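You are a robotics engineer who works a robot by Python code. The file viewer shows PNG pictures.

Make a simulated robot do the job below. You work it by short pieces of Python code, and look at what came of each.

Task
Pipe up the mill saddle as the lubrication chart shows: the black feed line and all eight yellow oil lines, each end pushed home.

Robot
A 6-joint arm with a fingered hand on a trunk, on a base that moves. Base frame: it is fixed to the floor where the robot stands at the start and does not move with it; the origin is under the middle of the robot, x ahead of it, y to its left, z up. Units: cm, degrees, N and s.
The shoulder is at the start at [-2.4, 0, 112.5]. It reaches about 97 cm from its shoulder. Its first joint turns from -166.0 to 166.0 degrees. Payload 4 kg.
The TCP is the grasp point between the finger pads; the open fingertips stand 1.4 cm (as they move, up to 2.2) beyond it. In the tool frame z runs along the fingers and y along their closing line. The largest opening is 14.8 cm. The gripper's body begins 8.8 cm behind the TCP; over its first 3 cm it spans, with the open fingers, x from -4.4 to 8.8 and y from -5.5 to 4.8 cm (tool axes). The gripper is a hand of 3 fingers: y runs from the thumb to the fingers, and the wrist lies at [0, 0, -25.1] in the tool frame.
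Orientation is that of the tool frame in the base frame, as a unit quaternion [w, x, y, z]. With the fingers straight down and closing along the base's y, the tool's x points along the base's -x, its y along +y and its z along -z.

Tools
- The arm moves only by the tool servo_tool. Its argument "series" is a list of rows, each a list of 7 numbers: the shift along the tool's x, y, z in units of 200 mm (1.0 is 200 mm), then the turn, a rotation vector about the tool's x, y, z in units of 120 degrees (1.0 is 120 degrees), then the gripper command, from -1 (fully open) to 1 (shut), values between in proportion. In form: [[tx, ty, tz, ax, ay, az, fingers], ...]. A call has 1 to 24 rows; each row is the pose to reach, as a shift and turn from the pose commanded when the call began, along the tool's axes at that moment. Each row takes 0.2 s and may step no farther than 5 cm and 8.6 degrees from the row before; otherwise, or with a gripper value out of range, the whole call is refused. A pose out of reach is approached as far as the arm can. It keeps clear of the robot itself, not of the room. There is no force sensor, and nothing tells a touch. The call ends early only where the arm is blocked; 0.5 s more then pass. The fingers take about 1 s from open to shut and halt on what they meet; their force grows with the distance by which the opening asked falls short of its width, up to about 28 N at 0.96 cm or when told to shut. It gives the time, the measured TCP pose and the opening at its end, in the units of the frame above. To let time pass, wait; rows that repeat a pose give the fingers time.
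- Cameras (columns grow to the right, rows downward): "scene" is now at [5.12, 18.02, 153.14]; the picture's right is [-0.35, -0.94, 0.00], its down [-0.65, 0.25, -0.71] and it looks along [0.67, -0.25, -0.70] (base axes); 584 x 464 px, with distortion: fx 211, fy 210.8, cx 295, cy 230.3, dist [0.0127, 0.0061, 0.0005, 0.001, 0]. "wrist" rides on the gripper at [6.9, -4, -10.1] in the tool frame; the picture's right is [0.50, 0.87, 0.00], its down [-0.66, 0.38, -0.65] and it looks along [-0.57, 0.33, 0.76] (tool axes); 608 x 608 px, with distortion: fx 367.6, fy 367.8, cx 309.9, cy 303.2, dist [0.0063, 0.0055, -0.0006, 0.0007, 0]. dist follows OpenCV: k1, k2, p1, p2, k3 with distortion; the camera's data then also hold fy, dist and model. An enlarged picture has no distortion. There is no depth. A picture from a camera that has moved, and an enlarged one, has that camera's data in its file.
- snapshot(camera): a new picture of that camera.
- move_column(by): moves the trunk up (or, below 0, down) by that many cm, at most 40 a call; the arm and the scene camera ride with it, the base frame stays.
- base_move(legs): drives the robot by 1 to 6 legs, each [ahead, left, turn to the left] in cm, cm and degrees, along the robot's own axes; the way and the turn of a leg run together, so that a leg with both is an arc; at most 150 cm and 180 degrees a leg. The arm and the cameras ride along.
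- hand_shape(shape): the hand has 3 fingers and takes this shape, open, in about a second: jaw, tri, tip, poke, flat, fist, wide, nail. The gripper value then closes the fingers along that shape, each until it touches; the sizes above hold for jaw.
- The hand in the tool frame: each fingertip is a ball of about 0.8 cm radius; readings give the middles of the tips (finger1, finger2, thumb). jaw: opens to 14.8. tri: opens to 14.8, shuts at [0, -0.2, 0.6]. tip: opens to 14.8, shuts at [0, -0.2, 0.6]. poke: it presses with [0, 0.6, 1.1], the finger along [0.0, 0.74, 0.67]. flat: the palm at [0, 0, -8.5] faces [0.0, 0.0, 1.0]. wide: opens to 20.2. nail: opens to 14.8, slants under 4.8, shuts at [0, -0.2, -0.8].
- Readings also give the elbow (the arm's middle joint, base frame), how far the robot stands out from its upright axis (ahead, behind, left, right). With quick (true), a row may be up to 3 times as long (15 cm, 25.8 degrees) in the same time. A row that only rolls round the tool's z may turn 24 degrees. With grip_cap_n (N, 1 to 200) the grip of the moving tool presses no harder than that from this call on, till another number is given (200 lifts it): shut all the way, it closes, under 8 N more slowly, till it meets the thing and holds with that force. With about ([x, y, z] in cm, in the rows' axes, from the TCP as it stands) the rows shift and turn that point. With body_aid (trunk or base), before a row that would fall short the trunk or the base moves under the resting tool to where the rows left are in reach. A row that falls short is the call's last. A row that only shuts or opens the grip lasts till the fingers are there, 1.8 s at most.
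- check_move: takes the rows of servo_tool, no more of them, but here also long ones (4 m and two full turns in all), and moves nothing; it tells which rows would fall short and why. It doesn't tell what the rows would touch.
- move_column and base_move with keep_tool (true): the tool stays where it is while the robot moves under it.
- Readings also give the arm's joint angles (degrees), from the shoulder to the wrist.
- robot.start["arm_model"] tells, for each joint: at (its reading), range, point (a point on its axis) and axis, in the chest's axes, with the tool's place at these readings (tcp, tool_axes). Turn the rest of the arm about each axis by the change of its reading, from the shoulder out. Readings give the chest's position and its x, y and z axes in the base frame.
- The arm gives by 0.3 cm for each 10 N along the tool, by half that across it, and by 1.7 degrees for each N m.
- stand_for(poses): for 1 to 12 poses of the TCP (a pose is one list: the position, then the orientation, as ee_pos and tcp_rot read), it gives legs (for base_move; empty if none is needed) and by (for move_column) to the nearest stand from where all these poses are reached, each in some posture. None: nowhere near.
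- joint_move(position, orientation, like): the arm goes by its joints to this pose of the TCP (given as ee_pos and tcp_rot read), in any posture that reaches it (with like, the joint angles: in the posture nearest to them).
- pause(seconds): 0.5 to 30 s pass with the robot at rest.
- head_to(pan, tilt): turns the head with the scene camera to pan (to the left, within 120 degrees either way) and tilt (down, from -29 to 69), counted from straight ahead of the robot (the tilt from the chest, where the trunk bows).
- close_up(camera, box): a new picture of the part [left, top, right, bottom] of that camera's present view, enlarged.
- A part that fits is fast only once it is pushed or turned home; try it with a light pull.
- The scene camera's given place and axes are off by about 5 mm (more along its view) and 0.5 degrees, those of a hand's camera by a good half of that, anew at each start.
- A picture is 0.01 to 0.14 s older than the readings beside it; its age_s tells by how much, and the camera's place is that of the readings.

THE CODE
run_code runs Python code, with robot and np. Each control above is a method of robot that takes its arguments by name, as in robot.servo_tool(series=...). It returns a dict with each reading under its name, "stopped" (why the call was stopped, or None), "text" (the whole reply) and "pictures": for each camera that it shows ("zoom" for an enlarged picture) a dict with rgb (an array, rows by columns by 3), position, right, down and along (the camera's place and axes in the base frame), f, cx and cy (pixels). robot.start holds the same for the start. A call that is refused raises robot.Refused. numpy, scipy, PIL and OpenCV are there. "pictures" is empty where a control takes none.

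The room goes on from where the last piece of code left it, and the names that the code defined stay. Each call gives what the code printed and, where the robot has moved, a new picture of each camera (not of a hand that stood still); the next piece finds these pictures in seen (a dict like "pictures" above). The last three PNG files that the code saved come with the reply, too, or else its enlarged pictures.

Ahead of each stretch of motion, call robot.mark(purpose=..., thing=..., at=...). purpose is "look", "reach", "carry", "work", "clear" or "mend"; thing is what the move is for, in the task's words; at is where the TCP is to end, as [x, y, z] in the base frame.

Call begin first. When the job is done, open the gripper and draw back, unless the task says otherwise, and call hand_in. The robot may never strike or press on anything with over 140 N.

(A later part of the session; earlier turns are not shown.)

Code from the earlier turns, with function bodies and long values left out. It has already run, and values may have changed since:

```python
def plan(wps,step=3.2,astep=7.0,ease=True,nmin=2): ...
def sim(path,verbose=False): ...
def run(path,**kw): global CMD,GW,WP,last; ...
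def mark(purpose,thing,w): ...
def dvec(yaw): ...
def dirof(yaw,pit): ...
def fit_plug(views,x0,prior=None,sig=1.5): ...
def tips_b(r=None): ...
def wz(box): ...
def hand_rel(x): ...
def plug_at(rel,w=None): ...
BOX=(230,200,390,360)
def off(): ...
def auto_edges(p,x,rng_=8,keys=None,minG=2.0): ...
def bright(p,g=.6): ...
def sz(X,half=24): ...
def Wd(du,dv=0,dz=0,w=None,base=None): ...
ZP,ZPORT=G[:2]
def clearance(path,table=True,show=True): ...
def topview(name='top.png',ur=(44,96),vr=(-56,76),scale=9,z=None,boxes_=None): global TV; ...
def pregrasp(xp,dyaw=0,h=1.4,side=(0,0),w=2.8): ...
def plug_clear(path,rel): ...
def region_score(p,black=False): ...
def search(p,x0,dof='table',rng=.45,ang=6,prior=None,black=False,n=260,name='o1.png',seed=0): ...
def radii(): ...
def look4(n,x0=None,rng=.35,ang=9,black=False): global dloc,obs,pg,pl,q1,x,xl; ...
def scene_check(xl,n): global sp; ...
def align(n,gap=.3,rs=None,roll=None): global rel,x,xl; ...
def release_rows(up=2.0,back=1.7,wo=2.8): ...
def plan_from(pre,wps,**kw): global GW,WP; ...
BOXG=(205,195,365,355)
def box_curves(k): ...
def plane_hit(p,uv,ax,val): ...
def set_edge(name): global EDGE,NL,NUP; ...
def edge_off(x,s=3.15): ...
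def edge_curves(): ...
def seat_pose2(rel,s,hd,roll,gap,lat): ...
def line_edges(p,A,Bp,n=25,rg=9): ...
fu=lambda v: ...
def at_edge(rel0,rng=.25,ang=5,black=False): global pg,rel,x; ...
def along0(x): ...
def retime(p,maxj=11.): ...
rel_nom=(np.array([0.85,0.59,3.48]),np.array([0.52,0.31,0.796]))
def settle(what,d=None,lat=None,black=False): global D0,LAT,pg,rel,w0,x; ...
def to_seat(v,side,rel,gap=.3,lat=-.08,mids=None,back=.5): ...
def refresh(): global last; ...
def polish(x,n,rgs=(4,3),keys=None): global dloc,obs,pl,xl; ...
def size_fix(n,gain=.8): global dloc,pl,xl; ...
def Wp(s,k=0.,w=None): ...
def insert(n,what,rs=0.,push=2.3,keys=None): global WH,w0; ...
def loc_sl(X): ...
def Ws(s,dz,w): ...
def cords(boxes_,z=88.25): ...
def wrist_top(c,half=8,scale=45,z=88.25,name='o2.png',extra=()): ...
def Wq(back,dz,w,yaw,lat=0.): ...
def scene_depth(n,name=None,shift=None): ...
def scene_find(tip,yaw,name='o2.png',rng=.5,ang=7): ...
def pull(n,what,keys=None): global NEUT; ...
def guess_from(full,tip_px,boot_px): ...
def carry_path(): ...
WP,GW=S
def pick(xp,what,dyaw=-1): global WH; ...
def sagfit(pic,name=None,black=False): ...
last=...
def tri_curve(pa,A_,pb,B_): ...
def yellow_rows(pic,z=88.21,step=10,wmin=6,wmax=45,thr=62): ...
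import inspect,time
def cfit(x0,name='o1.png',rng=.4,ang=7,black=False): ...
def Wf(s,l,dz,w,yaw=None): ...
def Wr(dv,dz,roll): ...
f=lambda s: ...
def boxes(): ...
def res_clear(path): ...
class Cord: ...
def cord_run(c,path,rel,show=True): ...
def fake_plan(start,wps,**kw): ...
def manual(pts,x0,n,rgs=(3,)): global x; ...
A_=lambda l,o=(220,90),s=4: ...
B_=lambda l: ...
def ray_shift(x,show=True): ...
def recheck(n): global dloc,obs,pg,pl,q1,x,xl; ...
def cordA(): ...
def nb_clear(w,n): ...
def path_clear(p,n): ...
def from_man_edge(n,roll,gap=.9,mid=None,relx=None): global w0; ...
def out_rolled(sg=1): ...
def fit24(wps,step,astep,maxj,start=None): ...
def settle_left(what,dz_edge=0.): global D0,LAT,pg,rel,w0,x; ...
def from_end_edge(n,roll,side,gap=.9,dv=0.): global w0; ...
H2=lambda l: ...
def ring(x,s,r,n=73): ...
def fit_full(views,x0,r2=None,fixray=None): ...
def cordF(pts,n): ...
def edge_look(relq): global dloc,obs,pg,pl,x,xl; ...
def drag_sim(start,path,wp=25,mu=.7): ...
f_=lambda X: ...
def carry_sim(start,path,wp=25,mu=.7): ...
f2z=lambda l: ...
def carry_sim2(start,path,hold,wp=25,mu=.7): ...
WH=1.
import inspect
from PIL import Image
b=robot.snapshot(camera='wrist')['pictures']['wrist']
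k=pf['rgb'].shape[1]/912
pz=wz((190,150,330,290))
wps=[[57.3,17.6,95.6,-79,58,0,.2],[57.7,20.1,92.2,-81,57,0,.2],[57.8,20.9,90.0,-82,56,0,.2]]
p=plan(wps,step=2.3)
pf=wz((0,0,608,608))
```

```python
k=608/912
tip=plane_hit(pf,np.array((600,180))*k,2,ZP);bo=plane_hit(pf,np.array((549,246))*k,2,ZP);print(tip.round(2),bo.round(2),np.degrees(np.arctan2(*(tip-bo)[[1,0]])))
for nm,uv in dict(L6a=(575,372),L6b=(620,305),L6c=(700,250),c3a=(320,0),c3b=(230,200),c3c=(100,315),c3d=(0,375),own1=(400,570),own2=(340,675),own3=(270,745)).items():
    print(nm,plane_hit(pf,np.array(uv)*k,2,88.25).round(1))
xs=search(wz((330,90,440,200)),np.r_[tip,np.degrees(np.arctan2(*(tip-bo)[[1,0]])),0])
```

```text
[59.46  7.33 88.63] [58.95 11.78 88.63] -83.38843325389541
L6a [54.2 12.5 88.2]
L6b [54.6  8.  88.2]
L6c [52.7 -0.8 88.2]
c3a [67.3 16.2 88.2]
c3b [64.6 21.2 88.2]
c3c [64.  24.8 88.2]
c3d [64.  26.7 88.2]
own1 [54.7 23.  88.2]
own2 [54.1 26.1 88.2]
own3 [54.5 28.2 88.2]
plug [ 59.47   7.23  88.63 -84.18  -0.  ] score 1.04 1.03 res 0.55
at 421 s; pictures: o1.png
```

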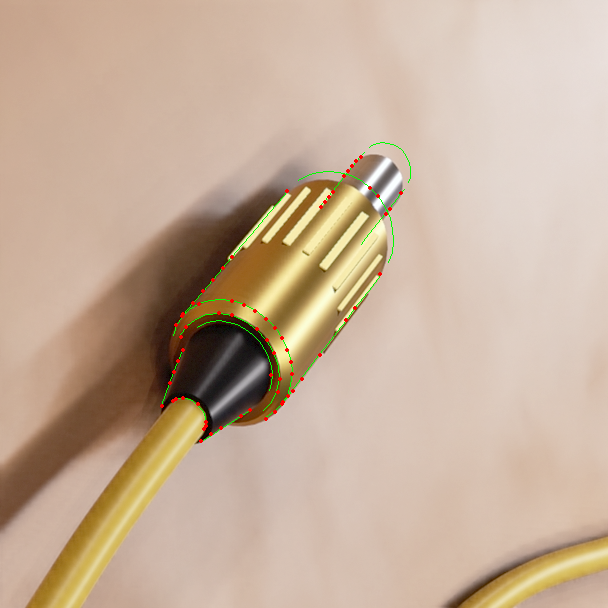

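```python
xs=np.array([59.45,7.35,ZP,-84,0]);hov=pregrasp(xs,dyaw=-1,h=1.4,w=2.7)
a=np.r_[WP,GW];pre=np.array([a+[0,0,.15,0,0,0,1.3],a+[0,-.3,.6,0,0,0,2.5]])
m=(pre[-1]+hov)/2;m[2]=91.0
p=plan_from(pre,[m,hov],step=2.8);print(sim(p));clearance(p)
mark('reach','yellow line 1-B: second plug',p[-1]);run(p,grip_cap_n=5);time.sleep(.4)
xp=search(wz(BOXG),xs)
```

```text
{'n': 8, 'err': np.float64(0.0), 'maxstep': np.float64(3.1), 'j6': (-74, -65), 'j4': 123, 'end': array([-32.,  35.,   0., 123., 123., -65.,  47.])}
clear {'table': (1.05, 'f2', 7)}
t 423.2 pinch [59.31 10.5  89.93] err [ 0.19  0.01 -0.1 ] rot [ 0.17 -0.17  0.04] w 2.83 [[1.95, 1.09, 0.57], [-1.92, 1.09, 0.54], [-0.03, -2.22, 0.54]] q [-32.0, 35.1, 0.0, 123.0, 122.8, -65.2, 47.1]
plug [ 59.27   7.29  88.63 -79.65   0.  ] score 0.49 0.5 res 0.6
at 423 s; pictures: scene, wrist, o1.png
```

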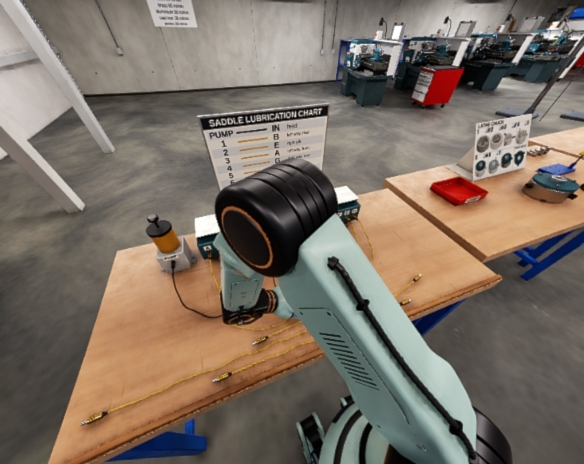

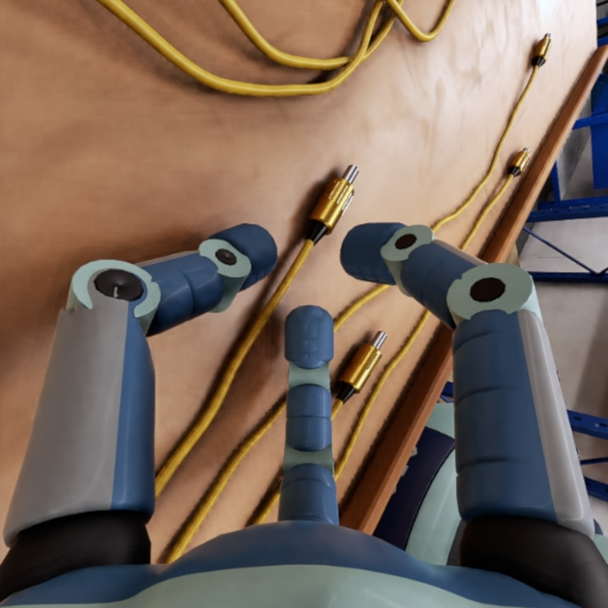

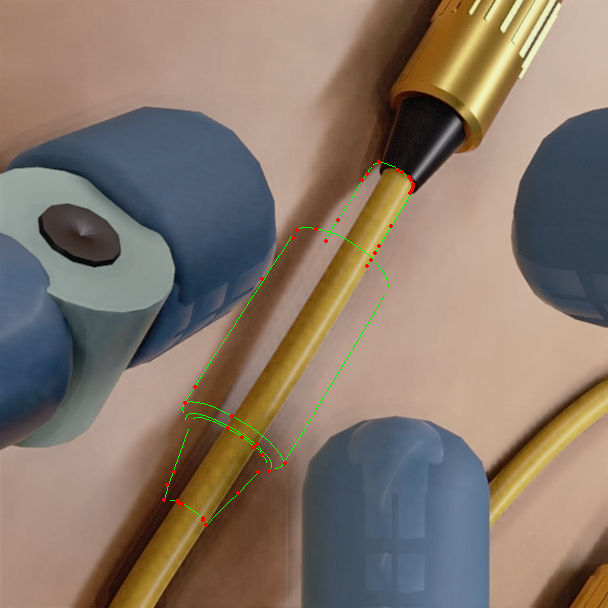

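```python
pf=wz((0,0,608,608))
tip=plane_hit(pf,np.array((353,168)),2,ZP);bo=plane_hit(pf,np.array((312,240)),2,ZP);yw=np.degrees(np.arctan2(*(tip-bo)[[1,0]]));print(tip.round(2),bo.round(2),yw)
for nm,uv in dict(L6a=(345,315),L6b=(385,287),L6c=(445,222),L6d=(475,190),c2a=(200,78),c2b=(260,90),c2c=(320,87),c2d=(355,65),own1=(260,320),own2=(220,395),own3=(160,480)).items():
    print(nm,plane_hit(pf,np.array(uv),2,88.25).round(1))
xs=search(wz((270,140,390,260)),np.r_[tip,yw,0])
```

```text
[60.17  2.67 88.63] [59.18  7.13 88.63] -77.45900559439714
L6a [54.5  7.4 88.2]
L6b [53.3  3.8 88.2]
L6c [52.  -4.4 88.2]
L6d [51.1 -9.8 88.2]
c2a [66.5  7.6 88.2]
c2b [65.2  5.4 88.2]
c2c [63.9  2.1 88.2]
c2d [63.7 -0.9 88.2]
own1 [58.3 11.3 88.2]
own2 [57.4 14.6 88.2]
own3 [57.1 18.1 88.2]
plug [ 60.16   2.6   88.63 -78.28   0.01] score 1.18 1.18 res 0.65
at 423 s; pictures: o1.png
```

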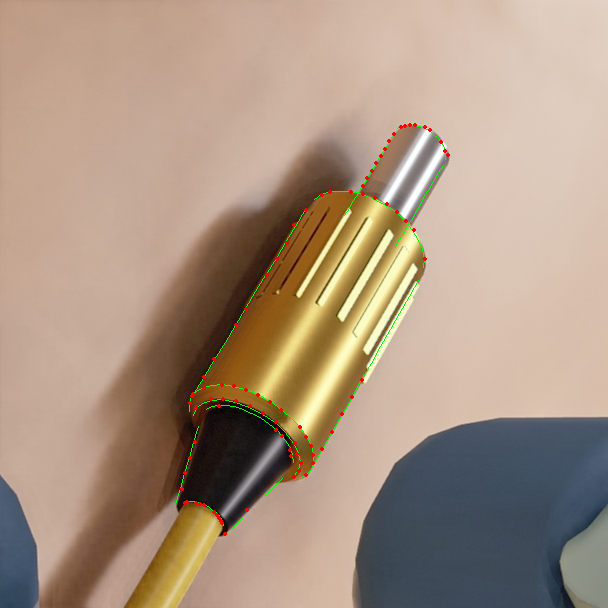

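```python
hov=pregrasp(xs,dyaw=-1,h=1.3,w=2.7);p=plan([hov],step=2.4);mark('reach','yellow line 1-B: second plug',p[-1]);run(p,grip_cap_n=5);time.sleep(.4)
xp=search(wz(BOXG),xs,name='o2.png')
if np.linalg.norm(xp[:2]-xs[:2])<.4:
    ok=pick(xp,'yellow line 1-B: second plug');time.sleep(.3)
    pg=wz(BOXG);x=cfit(plug_at(rel_nom),rng=.3,ang=5);print(ok,hand_rel(x))
```

```text
t 424.3 pinch [59.92  5.73 89.66] err [ 0.4   0.05 -0.27] rot [ 0.24 -0.09 -0.03] w 2.83 [[1.95, 1.09, 0.57], [-1.92, 1.09, 0.54], [-0.03, -2.22, 0.54]] q [-26.3, 32.9, 0.0, 129.8, 110.8, -60.3, 49.6]
plug [ 60.18   2.63  88.63 -78.23   0.01] score 1.12 1.09 res 0.64
t 425.8 pinch [59.55  5.69 88.61] err [ 0.2  -0.03  0.13] rot [-0.13 -0.51 -0.04] w 2.05 [[0.94, 0.63, 0.28], [-1.2, 0.92, 0.38], [-0.02, -1.34, 0.29]] q [-26.5, 35.0, 0.0, 129.9, 109.5, -59.8, 52.3]
radii [1.13 1.51 1.34]
plug [ 60.1    2.52  88.61 -75.03   1.58] score 0.88 0.9 res 0.68
centred [ 60.23   2.69  88.84 -75.03   1.58]
f1 [ 2.08 -0.04  1.62] | f2 [ 3.13 -1.28  0.2 ] | th [3.08 1.27 0.17] rel tilt 52.7 rel yaw 4.3
True (array([0.993, 0.434, 2.894]), array([0.561, 0.238, 0.793]))
at 426 s; pictures: scene, wrist, o2.png, o1.png
```

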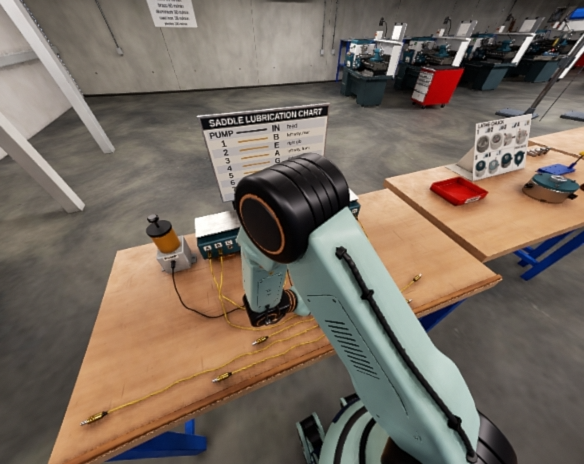

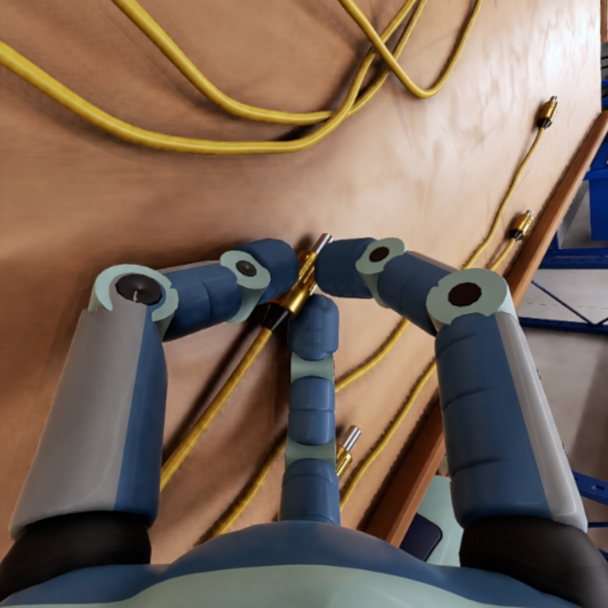

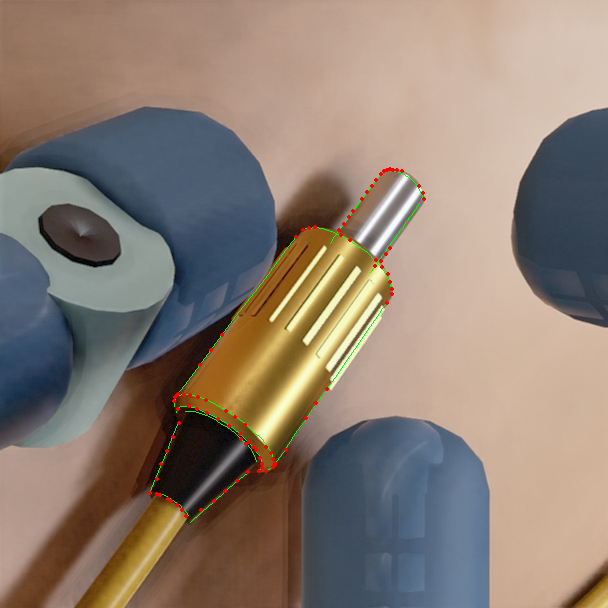

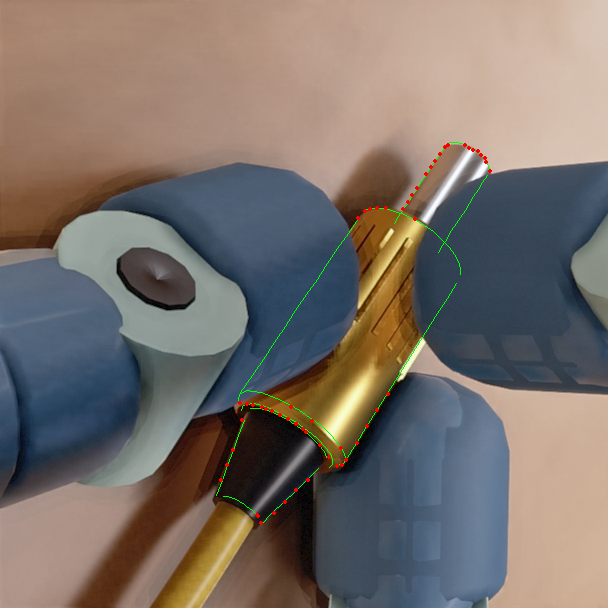

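```python
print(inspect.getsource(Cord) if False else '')
import types
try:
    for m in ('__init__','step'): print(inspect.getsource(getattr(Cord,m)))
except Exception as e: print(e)
topview('top.png',ur=(44,96),vr=(-40,60),scale=10)
```

```text
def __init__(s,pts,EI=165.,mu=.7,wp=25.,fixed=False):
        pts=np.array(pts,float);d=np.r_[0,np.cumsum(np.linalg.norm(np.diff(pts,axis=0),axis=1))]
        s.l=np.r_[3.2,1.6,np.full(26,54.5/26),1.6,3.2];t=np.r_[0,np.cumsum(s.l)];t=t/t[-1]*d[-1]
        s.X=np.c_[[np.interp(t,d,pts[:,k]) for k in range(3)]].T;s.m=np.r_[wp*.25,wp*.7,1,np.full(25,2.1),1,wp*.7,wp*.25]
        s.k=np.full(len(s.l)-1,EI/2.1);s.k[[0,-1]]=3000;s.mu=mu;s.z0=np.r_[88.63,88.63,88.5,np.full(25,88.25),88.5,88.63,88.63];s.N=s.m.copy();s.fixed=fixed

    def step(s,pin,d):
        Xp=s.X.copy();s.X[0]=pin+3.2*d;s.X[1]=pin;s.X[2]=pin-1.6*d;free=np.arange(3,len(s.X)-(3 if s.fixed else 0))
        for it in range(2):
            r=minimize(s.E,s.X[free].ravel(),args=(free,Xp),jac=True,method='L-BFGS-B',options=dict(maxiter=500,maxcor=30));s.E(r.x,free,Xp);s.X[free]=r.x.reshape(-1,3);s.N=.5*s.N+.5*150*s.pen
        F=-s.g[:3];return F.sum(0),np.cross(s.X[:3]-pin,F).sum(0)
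at 426 s; pictures: top.png
```

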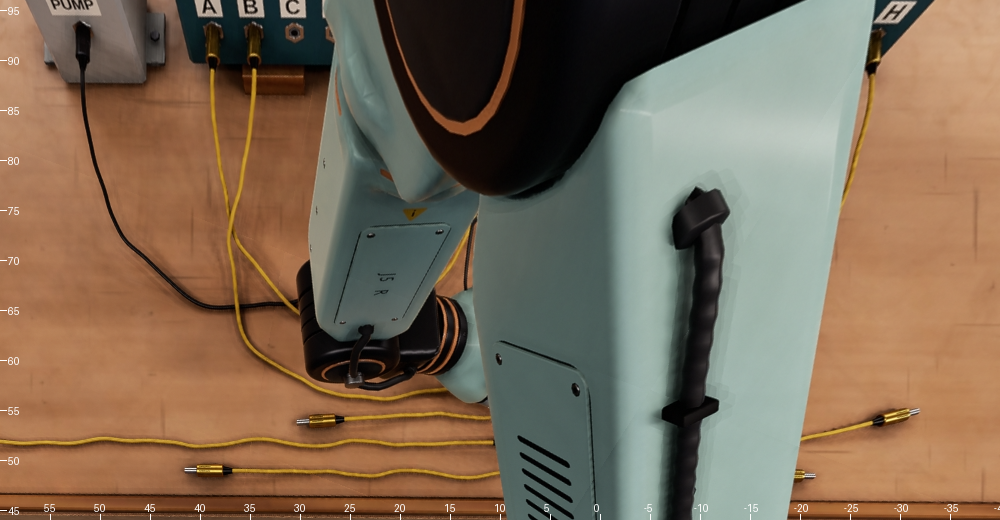

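```python
relq=(np.array([.97,.50,3.25]),np.array([.56,.27,.783])/np.linalg.norm([.56,.27,.783]))
set_edge('left');wsL=seat_pose2(relq,-2.15,0,-35,.42,-.05);print(wsL.round(2))
pts0=[[60.2,2.6,88.63],[59.1,7.2,88.63],[58.2,11.3,88.25],[57.1,16,88.25],[56.3,22,88.25],[59,31,88.25],[63,35.6,88.4],[72,36.3,89.3],[78,35,92]]
st=np.r_[WP,WH]
def tryp(wps):
    p=fit24(wps,2.7,6.8,15.5);p[:,6]=1;c=cordF(pts0,'B');xx=plug_at(relq,st);d=dirof(xx[3],xx[4]);c.step(xx[:3]-3.2*d,d);print(sim(p));cord_run(c,p,relq);return p,c
wps=[st+[.6,0,3,2,0,0,0],[70,10,97,-50,54,0,1],[81,27,102.5,-15,52,-5,1],wsL+[-3.8,-.8,1.3,0,0,9,0],wsL]
p,c=tryp(wps);clearance(p[2:]);res_clear(p);plug_clear(p[2:],relq)
```

```text
[ 90.26  40.7  101.6   -3.23  53.48 -35.     1.  ]
{'n': 23, 'err': np.float64(0.0), 'maxstep': np.float64(9.1), 'j6': (-61, -41), 'j4': 132, 'end': array([-42.,  49.,   0.,  69., 100., -60., -46.])}
u v z yaw roll | Myaw Mpitch Ffwd Fleft Fup
[[ 59   6  89 -79   0  -8   2  -1 -25 -29]
 [ 60   6  92 -77   0  -1 -17 -17  -7 -35]
 [ 62   6  93 -72   0  -1 -27 -14  -2 -37]
 [ 64   7  95 -66   0  -1 -32 -12  -1 -38]
 [ 66   8  95 -60   0  -1 -35 -11   0 -39]
 [ 68   9  96 -54   0  -1 -38 -10   0 -39]
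 [ 70  10  97 -49   0  -1 -41  -9   0 -40]
 [ 72  12  98 -43   0   0 -45  -9   0 -40]
 [ 74  14  99 -38   0   1 -47  -8   0 -41]
 [ 75  16 100 -33  -1   3 -50  -7   0 -41]
 [ 76  18 101 -29  -2   4 -53  -6   0 -42]
 [ 78  20 101 -25  -2   5 -55  -6   0 -42]
 [ 79  23 102 -21  -3   6 -57  -5   0 -43]
 [ 80  25 102 -18  -4   7 -58  -5   0 -43]
 [ 81  27 103 -15  -5   8 -60  -5   1 -44]
 [ 82  29 103 -12  -7   8 -61  -5   2 -44]
 [ 83  32 103 -10  -9   7 -62  -5   3 -44]
 [ 83  34 103  -7 -13   5 -64  -6   5 -45]
 [ 84  37 103  -5 -17   2 -65  -6   8 -45]
 [ 85  39 103  -4 -22  -2 -67  -6  12 -44]
 [ 87  40 103  -3 -29  -9 -66  -7  17 -43]
 [ 90  41 102  -3 -33 -14 -64  -7  20 -41]
 [ 90  41 102  -3 -35 -15 -63  -7  21 -40]]
clear {'slab': (0.79, 'th', 20)}
reservoir (0.99, 'f1', 22)
plug clear (np.float64(0.48), 'slab', 20)
at 426 s; pictures: none, as the robot has not moved
```

```python
mark('carry','yellow line 1-B: second plug',p[-1]);run(p,grip_cap_n=5);print(radii());time.sleep(.5)
pg=wz(BOX);x=cfit(plug_at(relq));print(edge_off(x),edge_off(x,1.4),hand_rel(x))
```

```text
t 430.9 pinch [ 90.43  40.65 101.63] err [ 0.17 -0.05  0.03] rot [-0.13  0.29 -0.02] w 0.97 [[1.1, 0.65, 0.64], [-1.11, 0.61, 0.6], [0.08, -1.24, 0.54]] q [-41.8, 49.4, 0.0, 68.7, 101.0, -59.7, -47.2]
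[1.28 1.27 1.24]
plug [ 93.7   41.3  101.39   8.44  -1.97] score 0.38 0.36 res 0.33
centred [ 93.88  40.93 101.25   8.44  -1.97]
f1 [ 1.97 -0.26  1.9 ] | f2 [ 3.47 -1.07  0.49] | th [3.04 1.09 0.61] rel tilt 48.1 rel yaw 10.5
(0.2, -0.03) (0.27, 0.24) (array([1.276, 0.005, 3.344]), array([0.66 , 0.17 , 0.732]))
at 431 s; pictures: scene, wrist, o1.png
```

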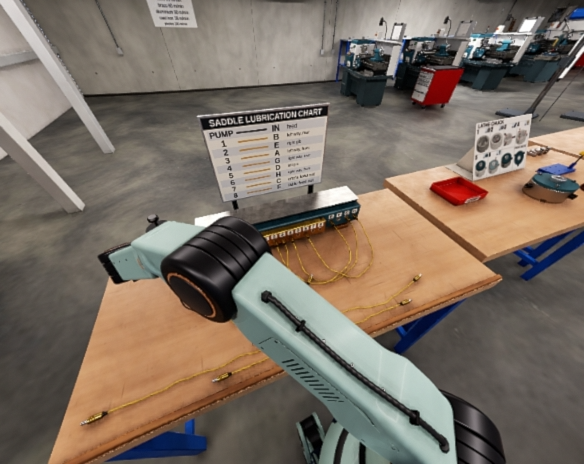

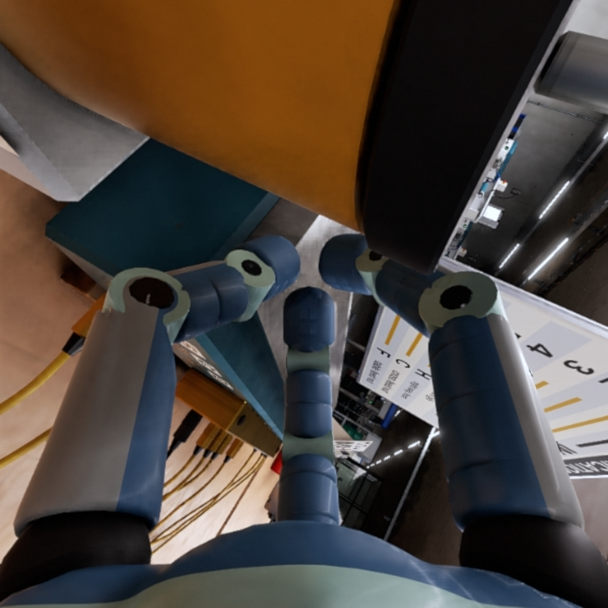

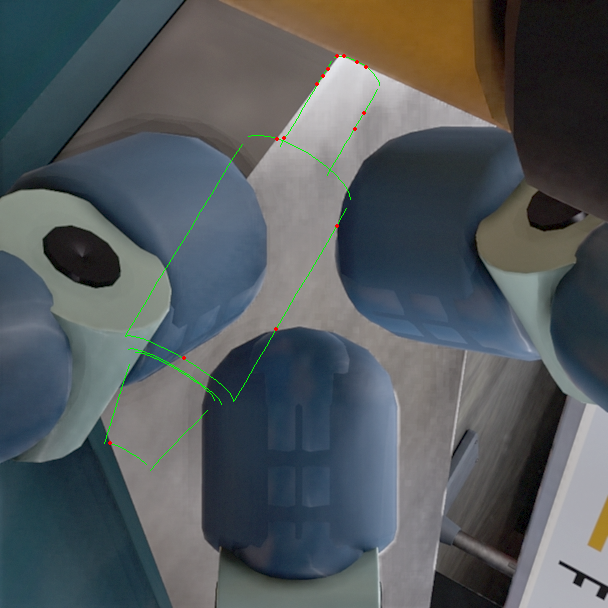

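```python
topview('top.png',ur=(44,96),vr=(-40,60),scale=10)
pf=wz((0,300,300,600));Image.fromarray(bright(pf)['rgb']).save('b.png')
```

```text
at 431 s; pictures: top.png, b.png
```

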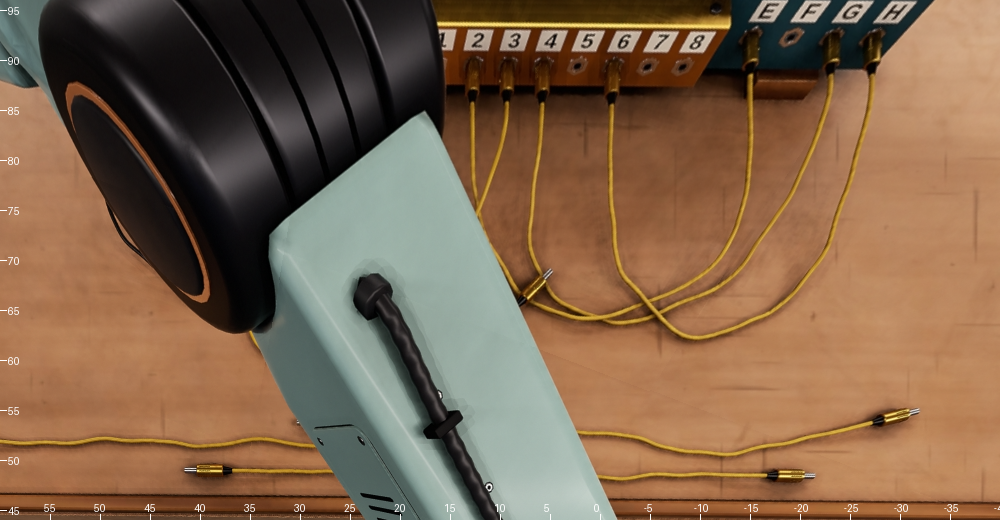

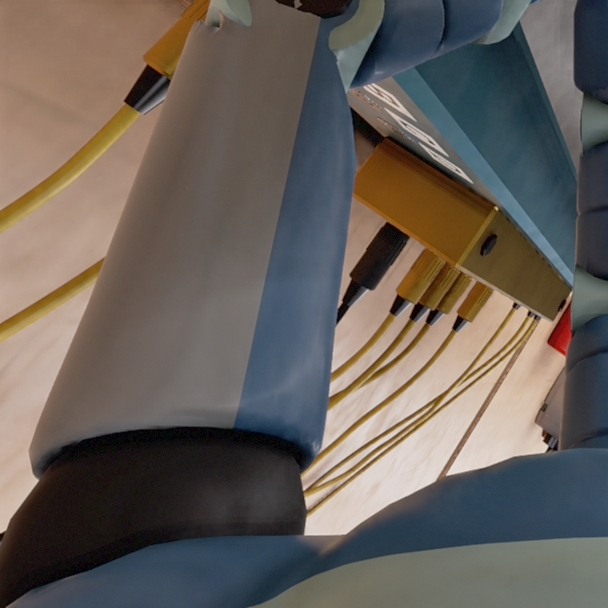

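```python
import linecache
ks=[k for k in linecache.cache if not k.endswith('.py') or 'site-packages' not in k]
print(len(ks),ks[:5],ks[-3:])
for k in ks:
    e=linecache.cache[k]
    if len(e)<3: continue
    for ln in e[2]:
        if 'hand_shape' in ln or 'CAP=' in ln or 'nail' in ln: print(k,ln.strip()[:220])
print(last['text'])
```

```text
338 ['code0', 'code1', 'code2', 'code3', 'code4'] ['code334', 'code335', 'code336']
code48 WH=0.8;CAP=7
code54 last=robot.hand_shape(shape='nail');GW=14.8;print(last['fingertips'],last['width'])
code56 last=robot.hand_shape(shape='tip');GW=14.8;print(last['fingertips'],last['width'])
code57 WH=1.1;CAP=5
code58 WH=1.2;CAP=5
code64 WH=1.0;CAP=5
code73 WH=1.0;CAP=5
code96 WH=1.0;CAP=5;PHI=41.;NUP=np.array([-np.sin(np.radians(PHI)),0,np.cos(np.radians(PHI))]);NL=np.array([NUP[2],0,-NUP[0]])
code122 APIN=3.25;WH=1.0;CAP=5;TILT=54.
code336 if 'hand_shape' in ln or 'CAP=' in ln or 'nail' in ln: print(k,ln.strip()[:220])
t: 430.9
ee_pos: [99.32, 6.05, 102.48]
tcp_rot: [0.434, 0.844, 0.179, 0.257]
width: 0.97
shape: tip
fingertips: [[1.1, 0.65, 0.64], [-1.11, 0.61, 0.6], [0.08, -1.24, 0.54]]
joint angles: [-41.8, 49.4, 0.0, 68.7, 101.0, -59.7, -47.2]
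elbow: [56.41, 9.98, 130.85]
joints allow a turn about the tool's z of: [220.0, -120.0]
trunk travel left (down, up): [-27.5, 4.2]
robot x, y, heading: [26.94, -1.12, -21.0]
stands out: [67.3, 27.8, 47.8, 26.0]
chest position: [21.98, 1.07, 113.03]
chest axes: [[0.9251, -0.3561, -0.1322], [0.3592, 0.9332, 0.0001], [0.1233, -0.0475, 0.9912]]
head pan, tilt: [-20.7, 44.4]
at 431 s; pictures: none, as the robot has not moved
```

```python
s3=sz(np.array([67,6.5,89.]),22);Image.fromarray(s3['rgb']).resize((1168,928)).save('a.png')
s4=sz(np.array([67.3,6.5,89.]),9);x0=np.array([68.3,5.2,89.2,-45,0]);xs=search(s4,x0,'free',rng=.6,ang=9,name='o1.png',n=600)
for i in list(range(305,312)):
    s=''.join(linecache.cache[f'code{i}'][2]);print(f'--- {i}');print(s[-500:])
```

```text
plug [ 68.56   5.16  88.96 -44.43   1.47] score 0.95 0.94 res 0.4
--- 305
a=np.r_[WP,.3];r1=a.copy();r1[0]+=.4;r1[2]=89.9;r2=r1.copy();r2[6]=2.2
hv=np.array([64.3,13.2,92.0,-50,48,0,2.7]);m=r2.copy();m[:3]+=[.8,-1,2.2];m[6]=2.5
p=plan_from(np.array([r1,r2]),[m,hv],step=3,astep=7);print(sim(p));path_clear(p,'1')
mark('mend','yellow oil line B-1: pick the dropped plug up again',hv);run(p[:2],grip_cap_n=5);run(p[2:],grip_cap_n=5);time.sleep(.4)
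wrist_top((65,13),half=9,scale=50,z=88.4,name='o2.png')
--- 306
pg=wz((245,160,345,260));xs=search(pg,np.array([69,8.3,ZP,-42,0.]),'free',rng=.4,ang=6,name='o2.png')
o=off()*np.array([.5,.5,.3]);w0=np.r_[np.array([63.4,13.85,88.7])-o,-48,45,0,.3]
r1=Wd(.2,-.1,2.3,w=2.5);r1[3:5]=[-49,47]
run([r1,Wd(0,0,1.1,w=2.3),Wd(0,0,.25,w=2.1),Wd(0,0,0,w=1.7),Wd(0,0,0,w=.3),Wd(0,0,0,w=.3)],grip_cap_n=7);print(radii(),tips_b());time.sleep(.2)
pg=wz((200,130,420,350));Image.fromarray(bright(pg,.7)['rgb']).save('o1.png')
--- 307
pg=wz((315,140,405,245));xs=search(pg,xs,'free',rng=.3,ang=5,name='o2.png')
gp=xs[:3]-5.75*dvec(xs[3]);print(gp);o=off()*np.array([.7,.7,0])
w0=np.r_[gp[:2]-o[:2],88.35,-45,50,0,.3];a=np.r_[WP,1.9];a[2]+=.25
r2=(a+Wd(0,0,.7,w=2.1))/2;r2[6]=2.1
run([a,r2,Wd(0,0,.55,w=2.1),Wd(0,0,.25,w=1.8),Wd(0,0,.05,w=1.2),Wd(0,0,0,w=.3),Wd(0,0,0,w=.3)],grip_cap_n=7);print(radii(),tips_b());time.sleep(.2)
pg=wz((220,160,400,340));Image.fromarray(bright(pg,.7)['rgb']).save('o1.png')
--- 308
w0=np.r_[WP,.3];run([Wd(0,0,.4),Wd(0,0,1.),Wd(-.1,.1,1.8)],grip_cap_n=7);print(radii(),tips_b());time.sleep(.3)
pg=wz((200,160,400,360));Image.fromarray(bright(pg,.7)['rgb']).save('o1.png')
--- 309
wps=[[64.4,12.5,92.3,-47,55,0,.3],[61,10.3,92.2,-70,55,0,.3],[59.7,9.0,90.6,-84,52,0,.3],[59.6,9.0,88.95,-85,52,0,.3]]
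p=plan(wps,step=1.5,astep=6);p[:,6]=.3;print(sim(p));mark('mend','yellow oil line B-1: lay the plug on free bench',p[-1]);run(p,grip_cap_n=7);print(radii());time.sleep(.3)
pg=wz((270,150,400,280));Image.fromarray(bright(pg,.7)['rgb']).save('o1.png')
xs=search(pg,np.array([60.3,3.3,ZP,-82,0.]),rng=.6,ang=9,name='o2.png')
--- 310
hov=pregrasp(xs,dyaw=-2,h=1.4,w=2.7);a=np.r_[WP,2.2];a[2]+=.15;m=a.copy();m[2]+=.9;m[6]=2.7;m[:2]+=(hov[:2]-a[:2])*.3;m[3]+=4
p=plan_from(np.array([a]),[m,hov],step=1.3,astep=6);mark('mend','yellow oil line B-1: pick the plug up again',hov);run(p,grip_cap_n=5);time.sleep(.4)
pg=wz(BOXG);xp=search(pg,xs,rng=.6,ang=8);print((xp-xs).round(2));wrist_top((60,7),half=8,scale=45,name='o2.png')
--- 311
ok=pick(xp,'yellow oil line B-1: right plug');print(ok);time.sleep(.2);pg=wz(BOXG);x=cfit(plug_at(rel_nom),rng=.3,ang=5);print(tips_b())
at 431 s; pictures: a.png, o1.png
```

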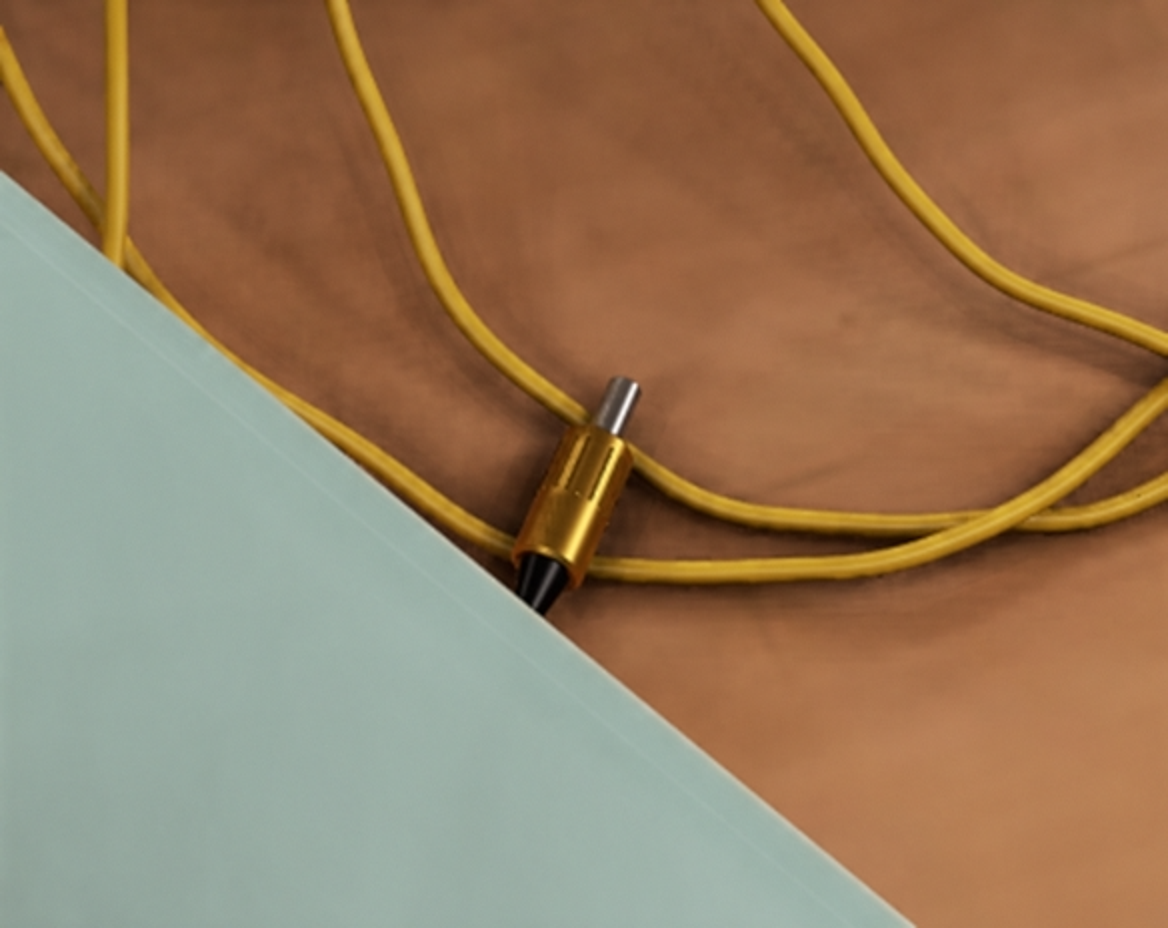

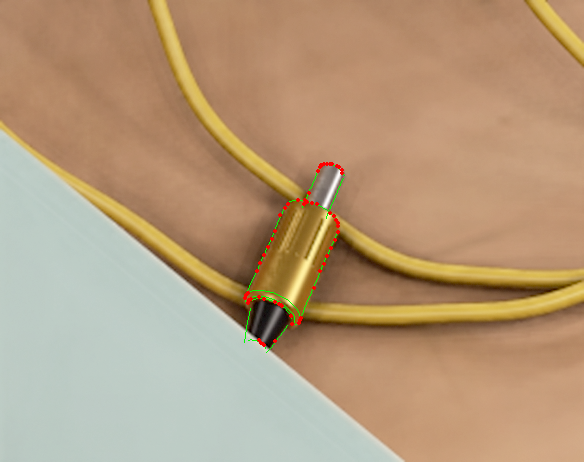

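```python
xs0=xs.copy();xs0[2]=88.9;gp=xs0[:3]-3.55*dvec(xs0[3]);hov=np.array([gp[0],gp[1],90.75,xs0[3]-.5,52,0,2.6])
a=np.r_[WP,GW];m1=a+[-4.5,-1.6,1.4,-1,0,10,.3];m2=np.array([76,23,100.5,-24,52,-5,2.]);m3=hov+[.3,1.6,3.6,4,0,0,0]
p=fit24([m1,m2,m3,hov],3.6,7.5,16);print(sim(p));clearance(p);res_clear(p);path_clear(p,'1')
mark('mend','yellow line 1-B: pick the dropped plug up again',hov);run(p,grip_cap_n=5);time.sleep(.4)
pg=wz(BOXG);xw=search(pg,xs0,'free',rng=.4,ang=6,name='o1.png',n=500)
pw_=wz((170,140,430,400));Image.fromarray(bright(pw_,.8)['rgb']).resize((912,912)).save('b.png')
```

```text
{'n': 15, 'err': np.float64(0.0), 'maxstep': np.float64(10.1), 'j6': (-58, -48), 'j4': 141, 'end': array([-23.,  28.,   0., 140.,  73., -53.,  52.])}
clear {'slab': (0.87, 'th', 0)}
reservoir (1.95, 'f1', 0)
neighbours {}
t 434.2 pinch [66.    7.77 90.75] err [-0.03  0.12  0.  ] rot [ 0.1  -0.06 -0.03] w 2.49 [[1.9, 0.97, 0.6], [-1.87, 0.97, 0.61], [0.0, -2.05, 0.63]] q [-23.4, 27.4, 0.0, 140.1, 72.6, -52.9, 52.4]
plug [ 68.5    5.08  89.16 -44.13   3.01] score 0.97 0.95 res 0.68
at 434 s; pictures: scene, wrist, o1.png, b.png
```

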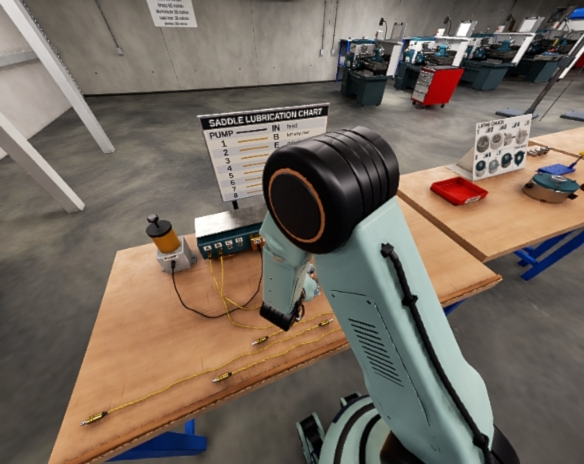

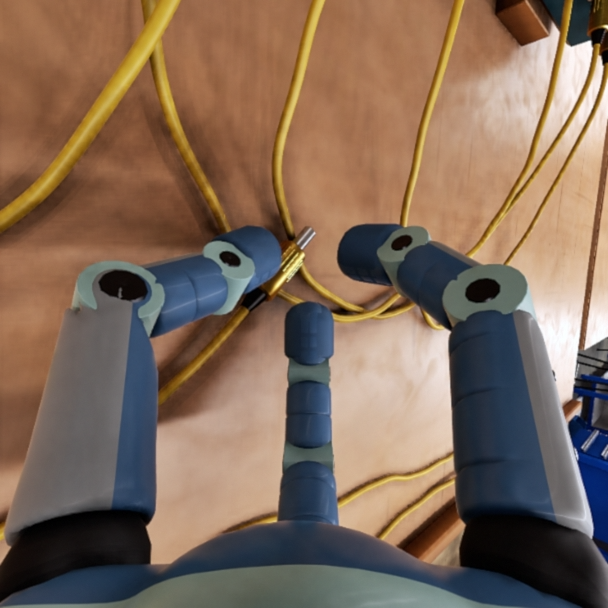

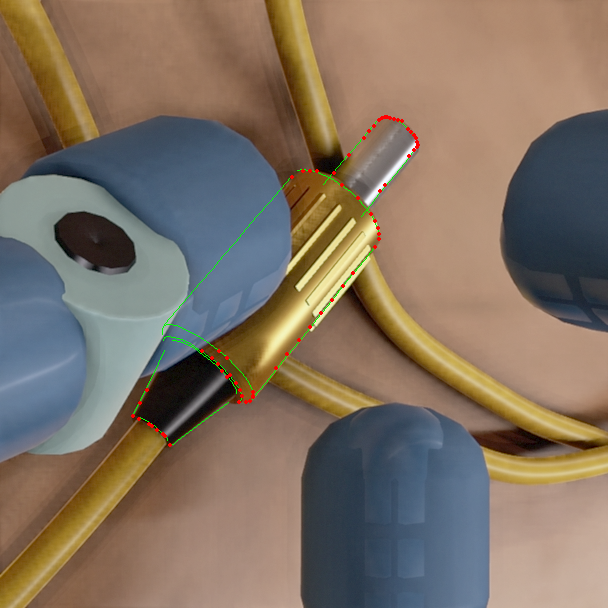

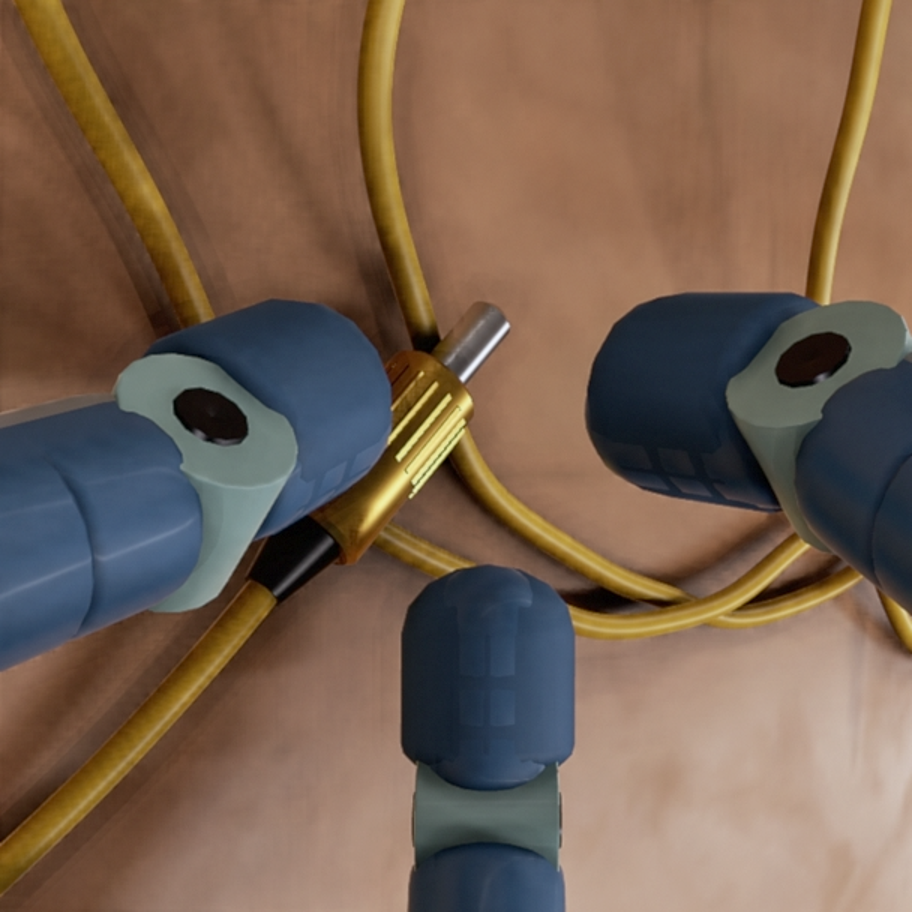

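```python
y=xw.copy()
for rg in(5,4,3):
    ew=auto_edges(pg,y,rg);es=auto_edges(s4,y,rg+1);y,sd,res=fit_plug([(pg,ew),(s4,es)],y)
print(y.round(2),np.round(sd,3),np.abs(res).mean())
d=dvec(y[3]);l=np.array([-d[1],d[0],0])
def sl(X): return np.array([(y[:3]-X)@d,(X-y[:3])@l,X[2]]).round(2)
for z in(88.24,):
    print('cord2 wrist',[sl(plane_hit(pg,uv,2,z)).tolist() for uv in[(15,0),(45,70),(78,135),(290,372),(350,402),(520,466)]])
    print('cord4 wrist',[sl(plane_hit(pg,uv,2,z)).tolist() for uv in[(283,0),(325,150),(385,305),(440,355),(520,405)]])
    print('cord2 scene',[sl(plane_hit(s4,uv,2,z)).tolist() for uv in[(100,202),(170,252),(215,282),(240,294),(312,311),(380,314),(450,313)]])
    print('cord4 scene',[sl(plane_hit(s4,uv,2,z)).tolist() for uv in[(220,133),(285,186),(350,234),(420,266)]])
print('tips',[sl(t).tolist() for t in tips_b()],'off',off().round(2))
print('own cord',[sl(plane_hit(pw_,np.array(uv)*608/912,2,88.6)).tolist() for uv in[(250,605),(130,735),(5,870)]])
```

```text
[ 68.49   5.15  89.22 -44.56   2.23] [0.005 0.008 0.01  0.134 0.185] 0.4945206188447885
cord2 wrist [[2.39, 3.91, 88.24], [2.63, 3.21, 88.24], [2.82, 2.49, 88.24], [2.67, -1.46, 88.24], [2.28, -2.47, 88.24], [0.79, -5.6, 88.24]]
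cord4 wrist [[-0.34, 1.78, 88.24], [0.39, 0.09, 88.24], [1.01, -2.0, 88.24], [0.78, -3.22, 88.24], [0.19, -4.94, 88.24]]
cord2 scene [[2.36, 4.66, 88.24], [2.93, 2.74, 88.24], [3.24, 1.56, 88.24], [3.3, 0.95, 88.24], [3.07, -0.64, 88.24], [2.55, -2.02, 88.24], [1.92, -3.41, 88.24]]
cord4 scene [[-0.42, 2.88, 88.24], [0.31, 1.03, 88.24], [0.91, -0.73, 88.24], [1.06, -2.42, 88.24]]
tips [[1.72, 0.21, 93.1], [3.73, -1.66, 90.52], [3.63, 1.89, 90.6]] off [-0.11  0.07  0.05]
own cord [[4.84, -0.24, 88.6], [6.89, -0.07, 88.6], [8.79, 0.09, 88.6]]
at 434 s; pictures: none, as the robot has not moved
```

```python
xp=y.copy();o=off()*np.array([.7,.7,0]);yaw=xp[3]-.5
def Ws(s,dz,w,tilt=50): g=xp[:3]-s*dvec(xp[3])-o;return [g[0],g[1],88.43+dz,yaw,tilt,0,w]
rows=[Ws(3.7,1.7,2.5,51),Ws(3.9,.85,2.4),Ws(3.85,.3,2.2),Ws(3.4,.12,2.0)]
mark('mend','yellow line 1-B: pick the dropped plug up again',Ws(3.35,0,1));run(rows,grip_cap_n=5);time.sleep(.2)
pg=wz(BOXG);x=cfit(xp,rng=.35,ang=6);print([sl(t).tolist() for t in tips_b()])
```

```text
t 435.4 pinch [66.33  7.63 88.63] err [0.18 0.14 0.08] rot [ 0.1  -0.37  0.19] w 2.11 [[1.05, 0.76, 0.41], [-1.22, 0.9, 0.46], [-0.06, -1.44, 0.31]] q [-22.0, 30.3, 0.0, 138.8, 70.0, -51.4, 54.3]
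plug [ 68.74   5.11  89.07 -44.59   1.13] score 0.85 0.86 res 0.65
centred [ 68.74   5.12  89.09 -44.59   1.13]
f1 [ 2.17 -0.05  1.34] | f2 [ 3.38 -1.3  -0.12] | th [ 3.59  1.31 -0.15] rel tilt 49.1 rel yaw 0.3
[[2.0, 0.1, 90.39], [3.18, -1.14, 88.89], [3.39, 1.47, 88.88]]
at 435 s; pictures: scene, wrist, o1.png
```

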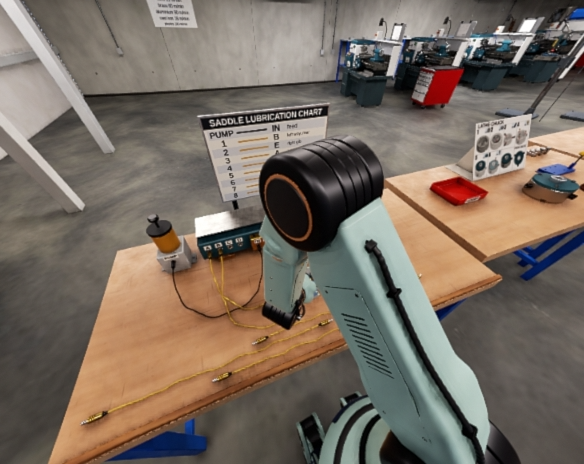

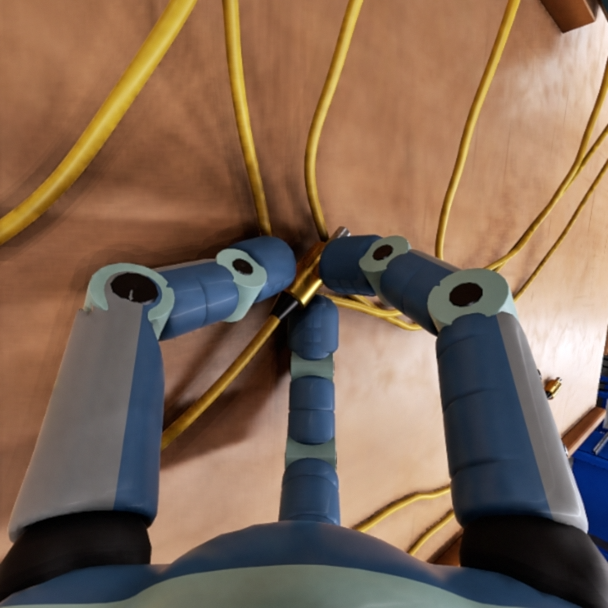

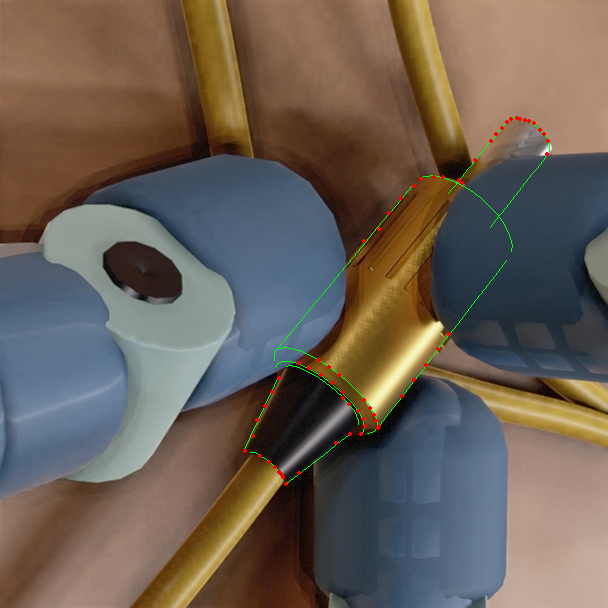

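```python
WH=1.0;w0=np.r_[WP,WH]
run([Wd(0,0,0),Wd(0,0,.35),Wd(0,0,1.0),Wd(0,0,1.6)],grip_cap_n=5);print(radii());time.sleep(.5)
pg=wz(BOXG);x=cfit(plug_at((np.array([1.2,.8,3.3]),np.array([.53,.31,.79]))),rng=.4,ang=9);rel=hand_rel(x);print(rel)
```

```text
t 436.8 pinch [66.24  7.49 90.29] err [ 0.09 -0.    0.14] rot [-0.14 -0.    0.15] w 1.7 [[0.76, 0.51, 0.32], [-1.16, 0.81, 0.47], [-0.04, -1.52, 0.45]] q [-21.8, 27.3, 0.0, 139.3, 72.2, -50.5, 50.9]
[0.92 1.41 1.52]
plug [ 68.8    4.7   90.19 -44.87  -1.57] score 0.96 0.95 res 0.69
centred [ 68.82   4.92  90.45 -44.87  -1.57]
f1 [ 2.7  -0.07  1.3 ] | f2 [ 3.52 -1.29  0.02] | th [ 3.65  1.29 -0.12] rel tilt 51.7 rel yaw 0.0
(array([1.399, 0.751, 3.236]), array([0.537, 0.309, 0.784]))
at 437 s; pictures: scene, wrist, o1.png
```

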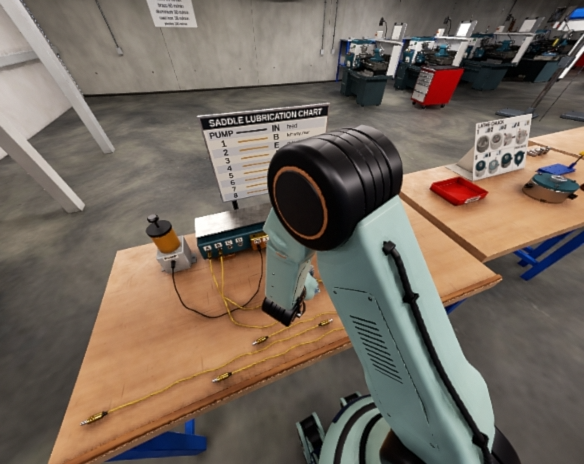

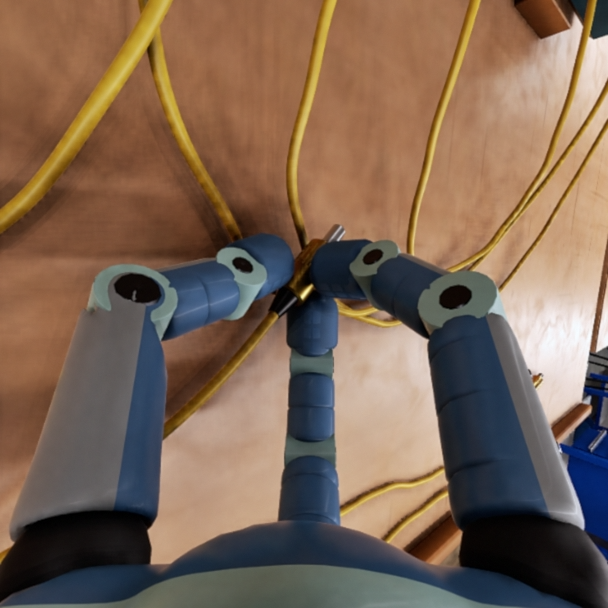

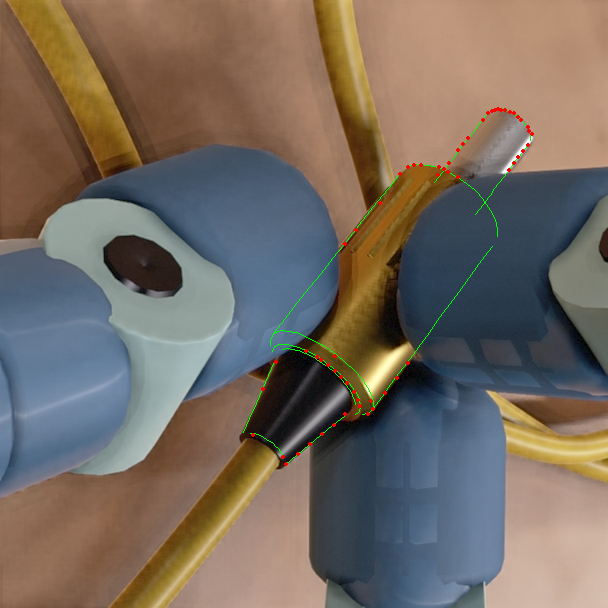

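```python
pg0=pg;time.sleep(1.);r_=robot.snapshot(camera='wrist');print({k:v for k,v in r_.items() if k in('t','width','fingertips')})
pg=wz(BOXG);x=cfit(x,rng=.3,ang=4)
xp=x.copy();wrist_top((66,4),half=10,scale=45,z=88.24,name='o2.png')
```

```text
{}
plug [ 68.78   4.89  90.37 -45.57  -2.4 ] score 0.94 0.92 res 0.58
centred [ 68.78   4.91  90.39 -45.57  -2.4 ]
f1 [ 2.7  -0.06  1.31] | f2 [ 3.49 -1.29  0.02] | th [ 3.65  1.28 -0.12] rel tilt 52.5 rel yaw -0.7
at 437 s; pictures: o1.png, o2.png
```

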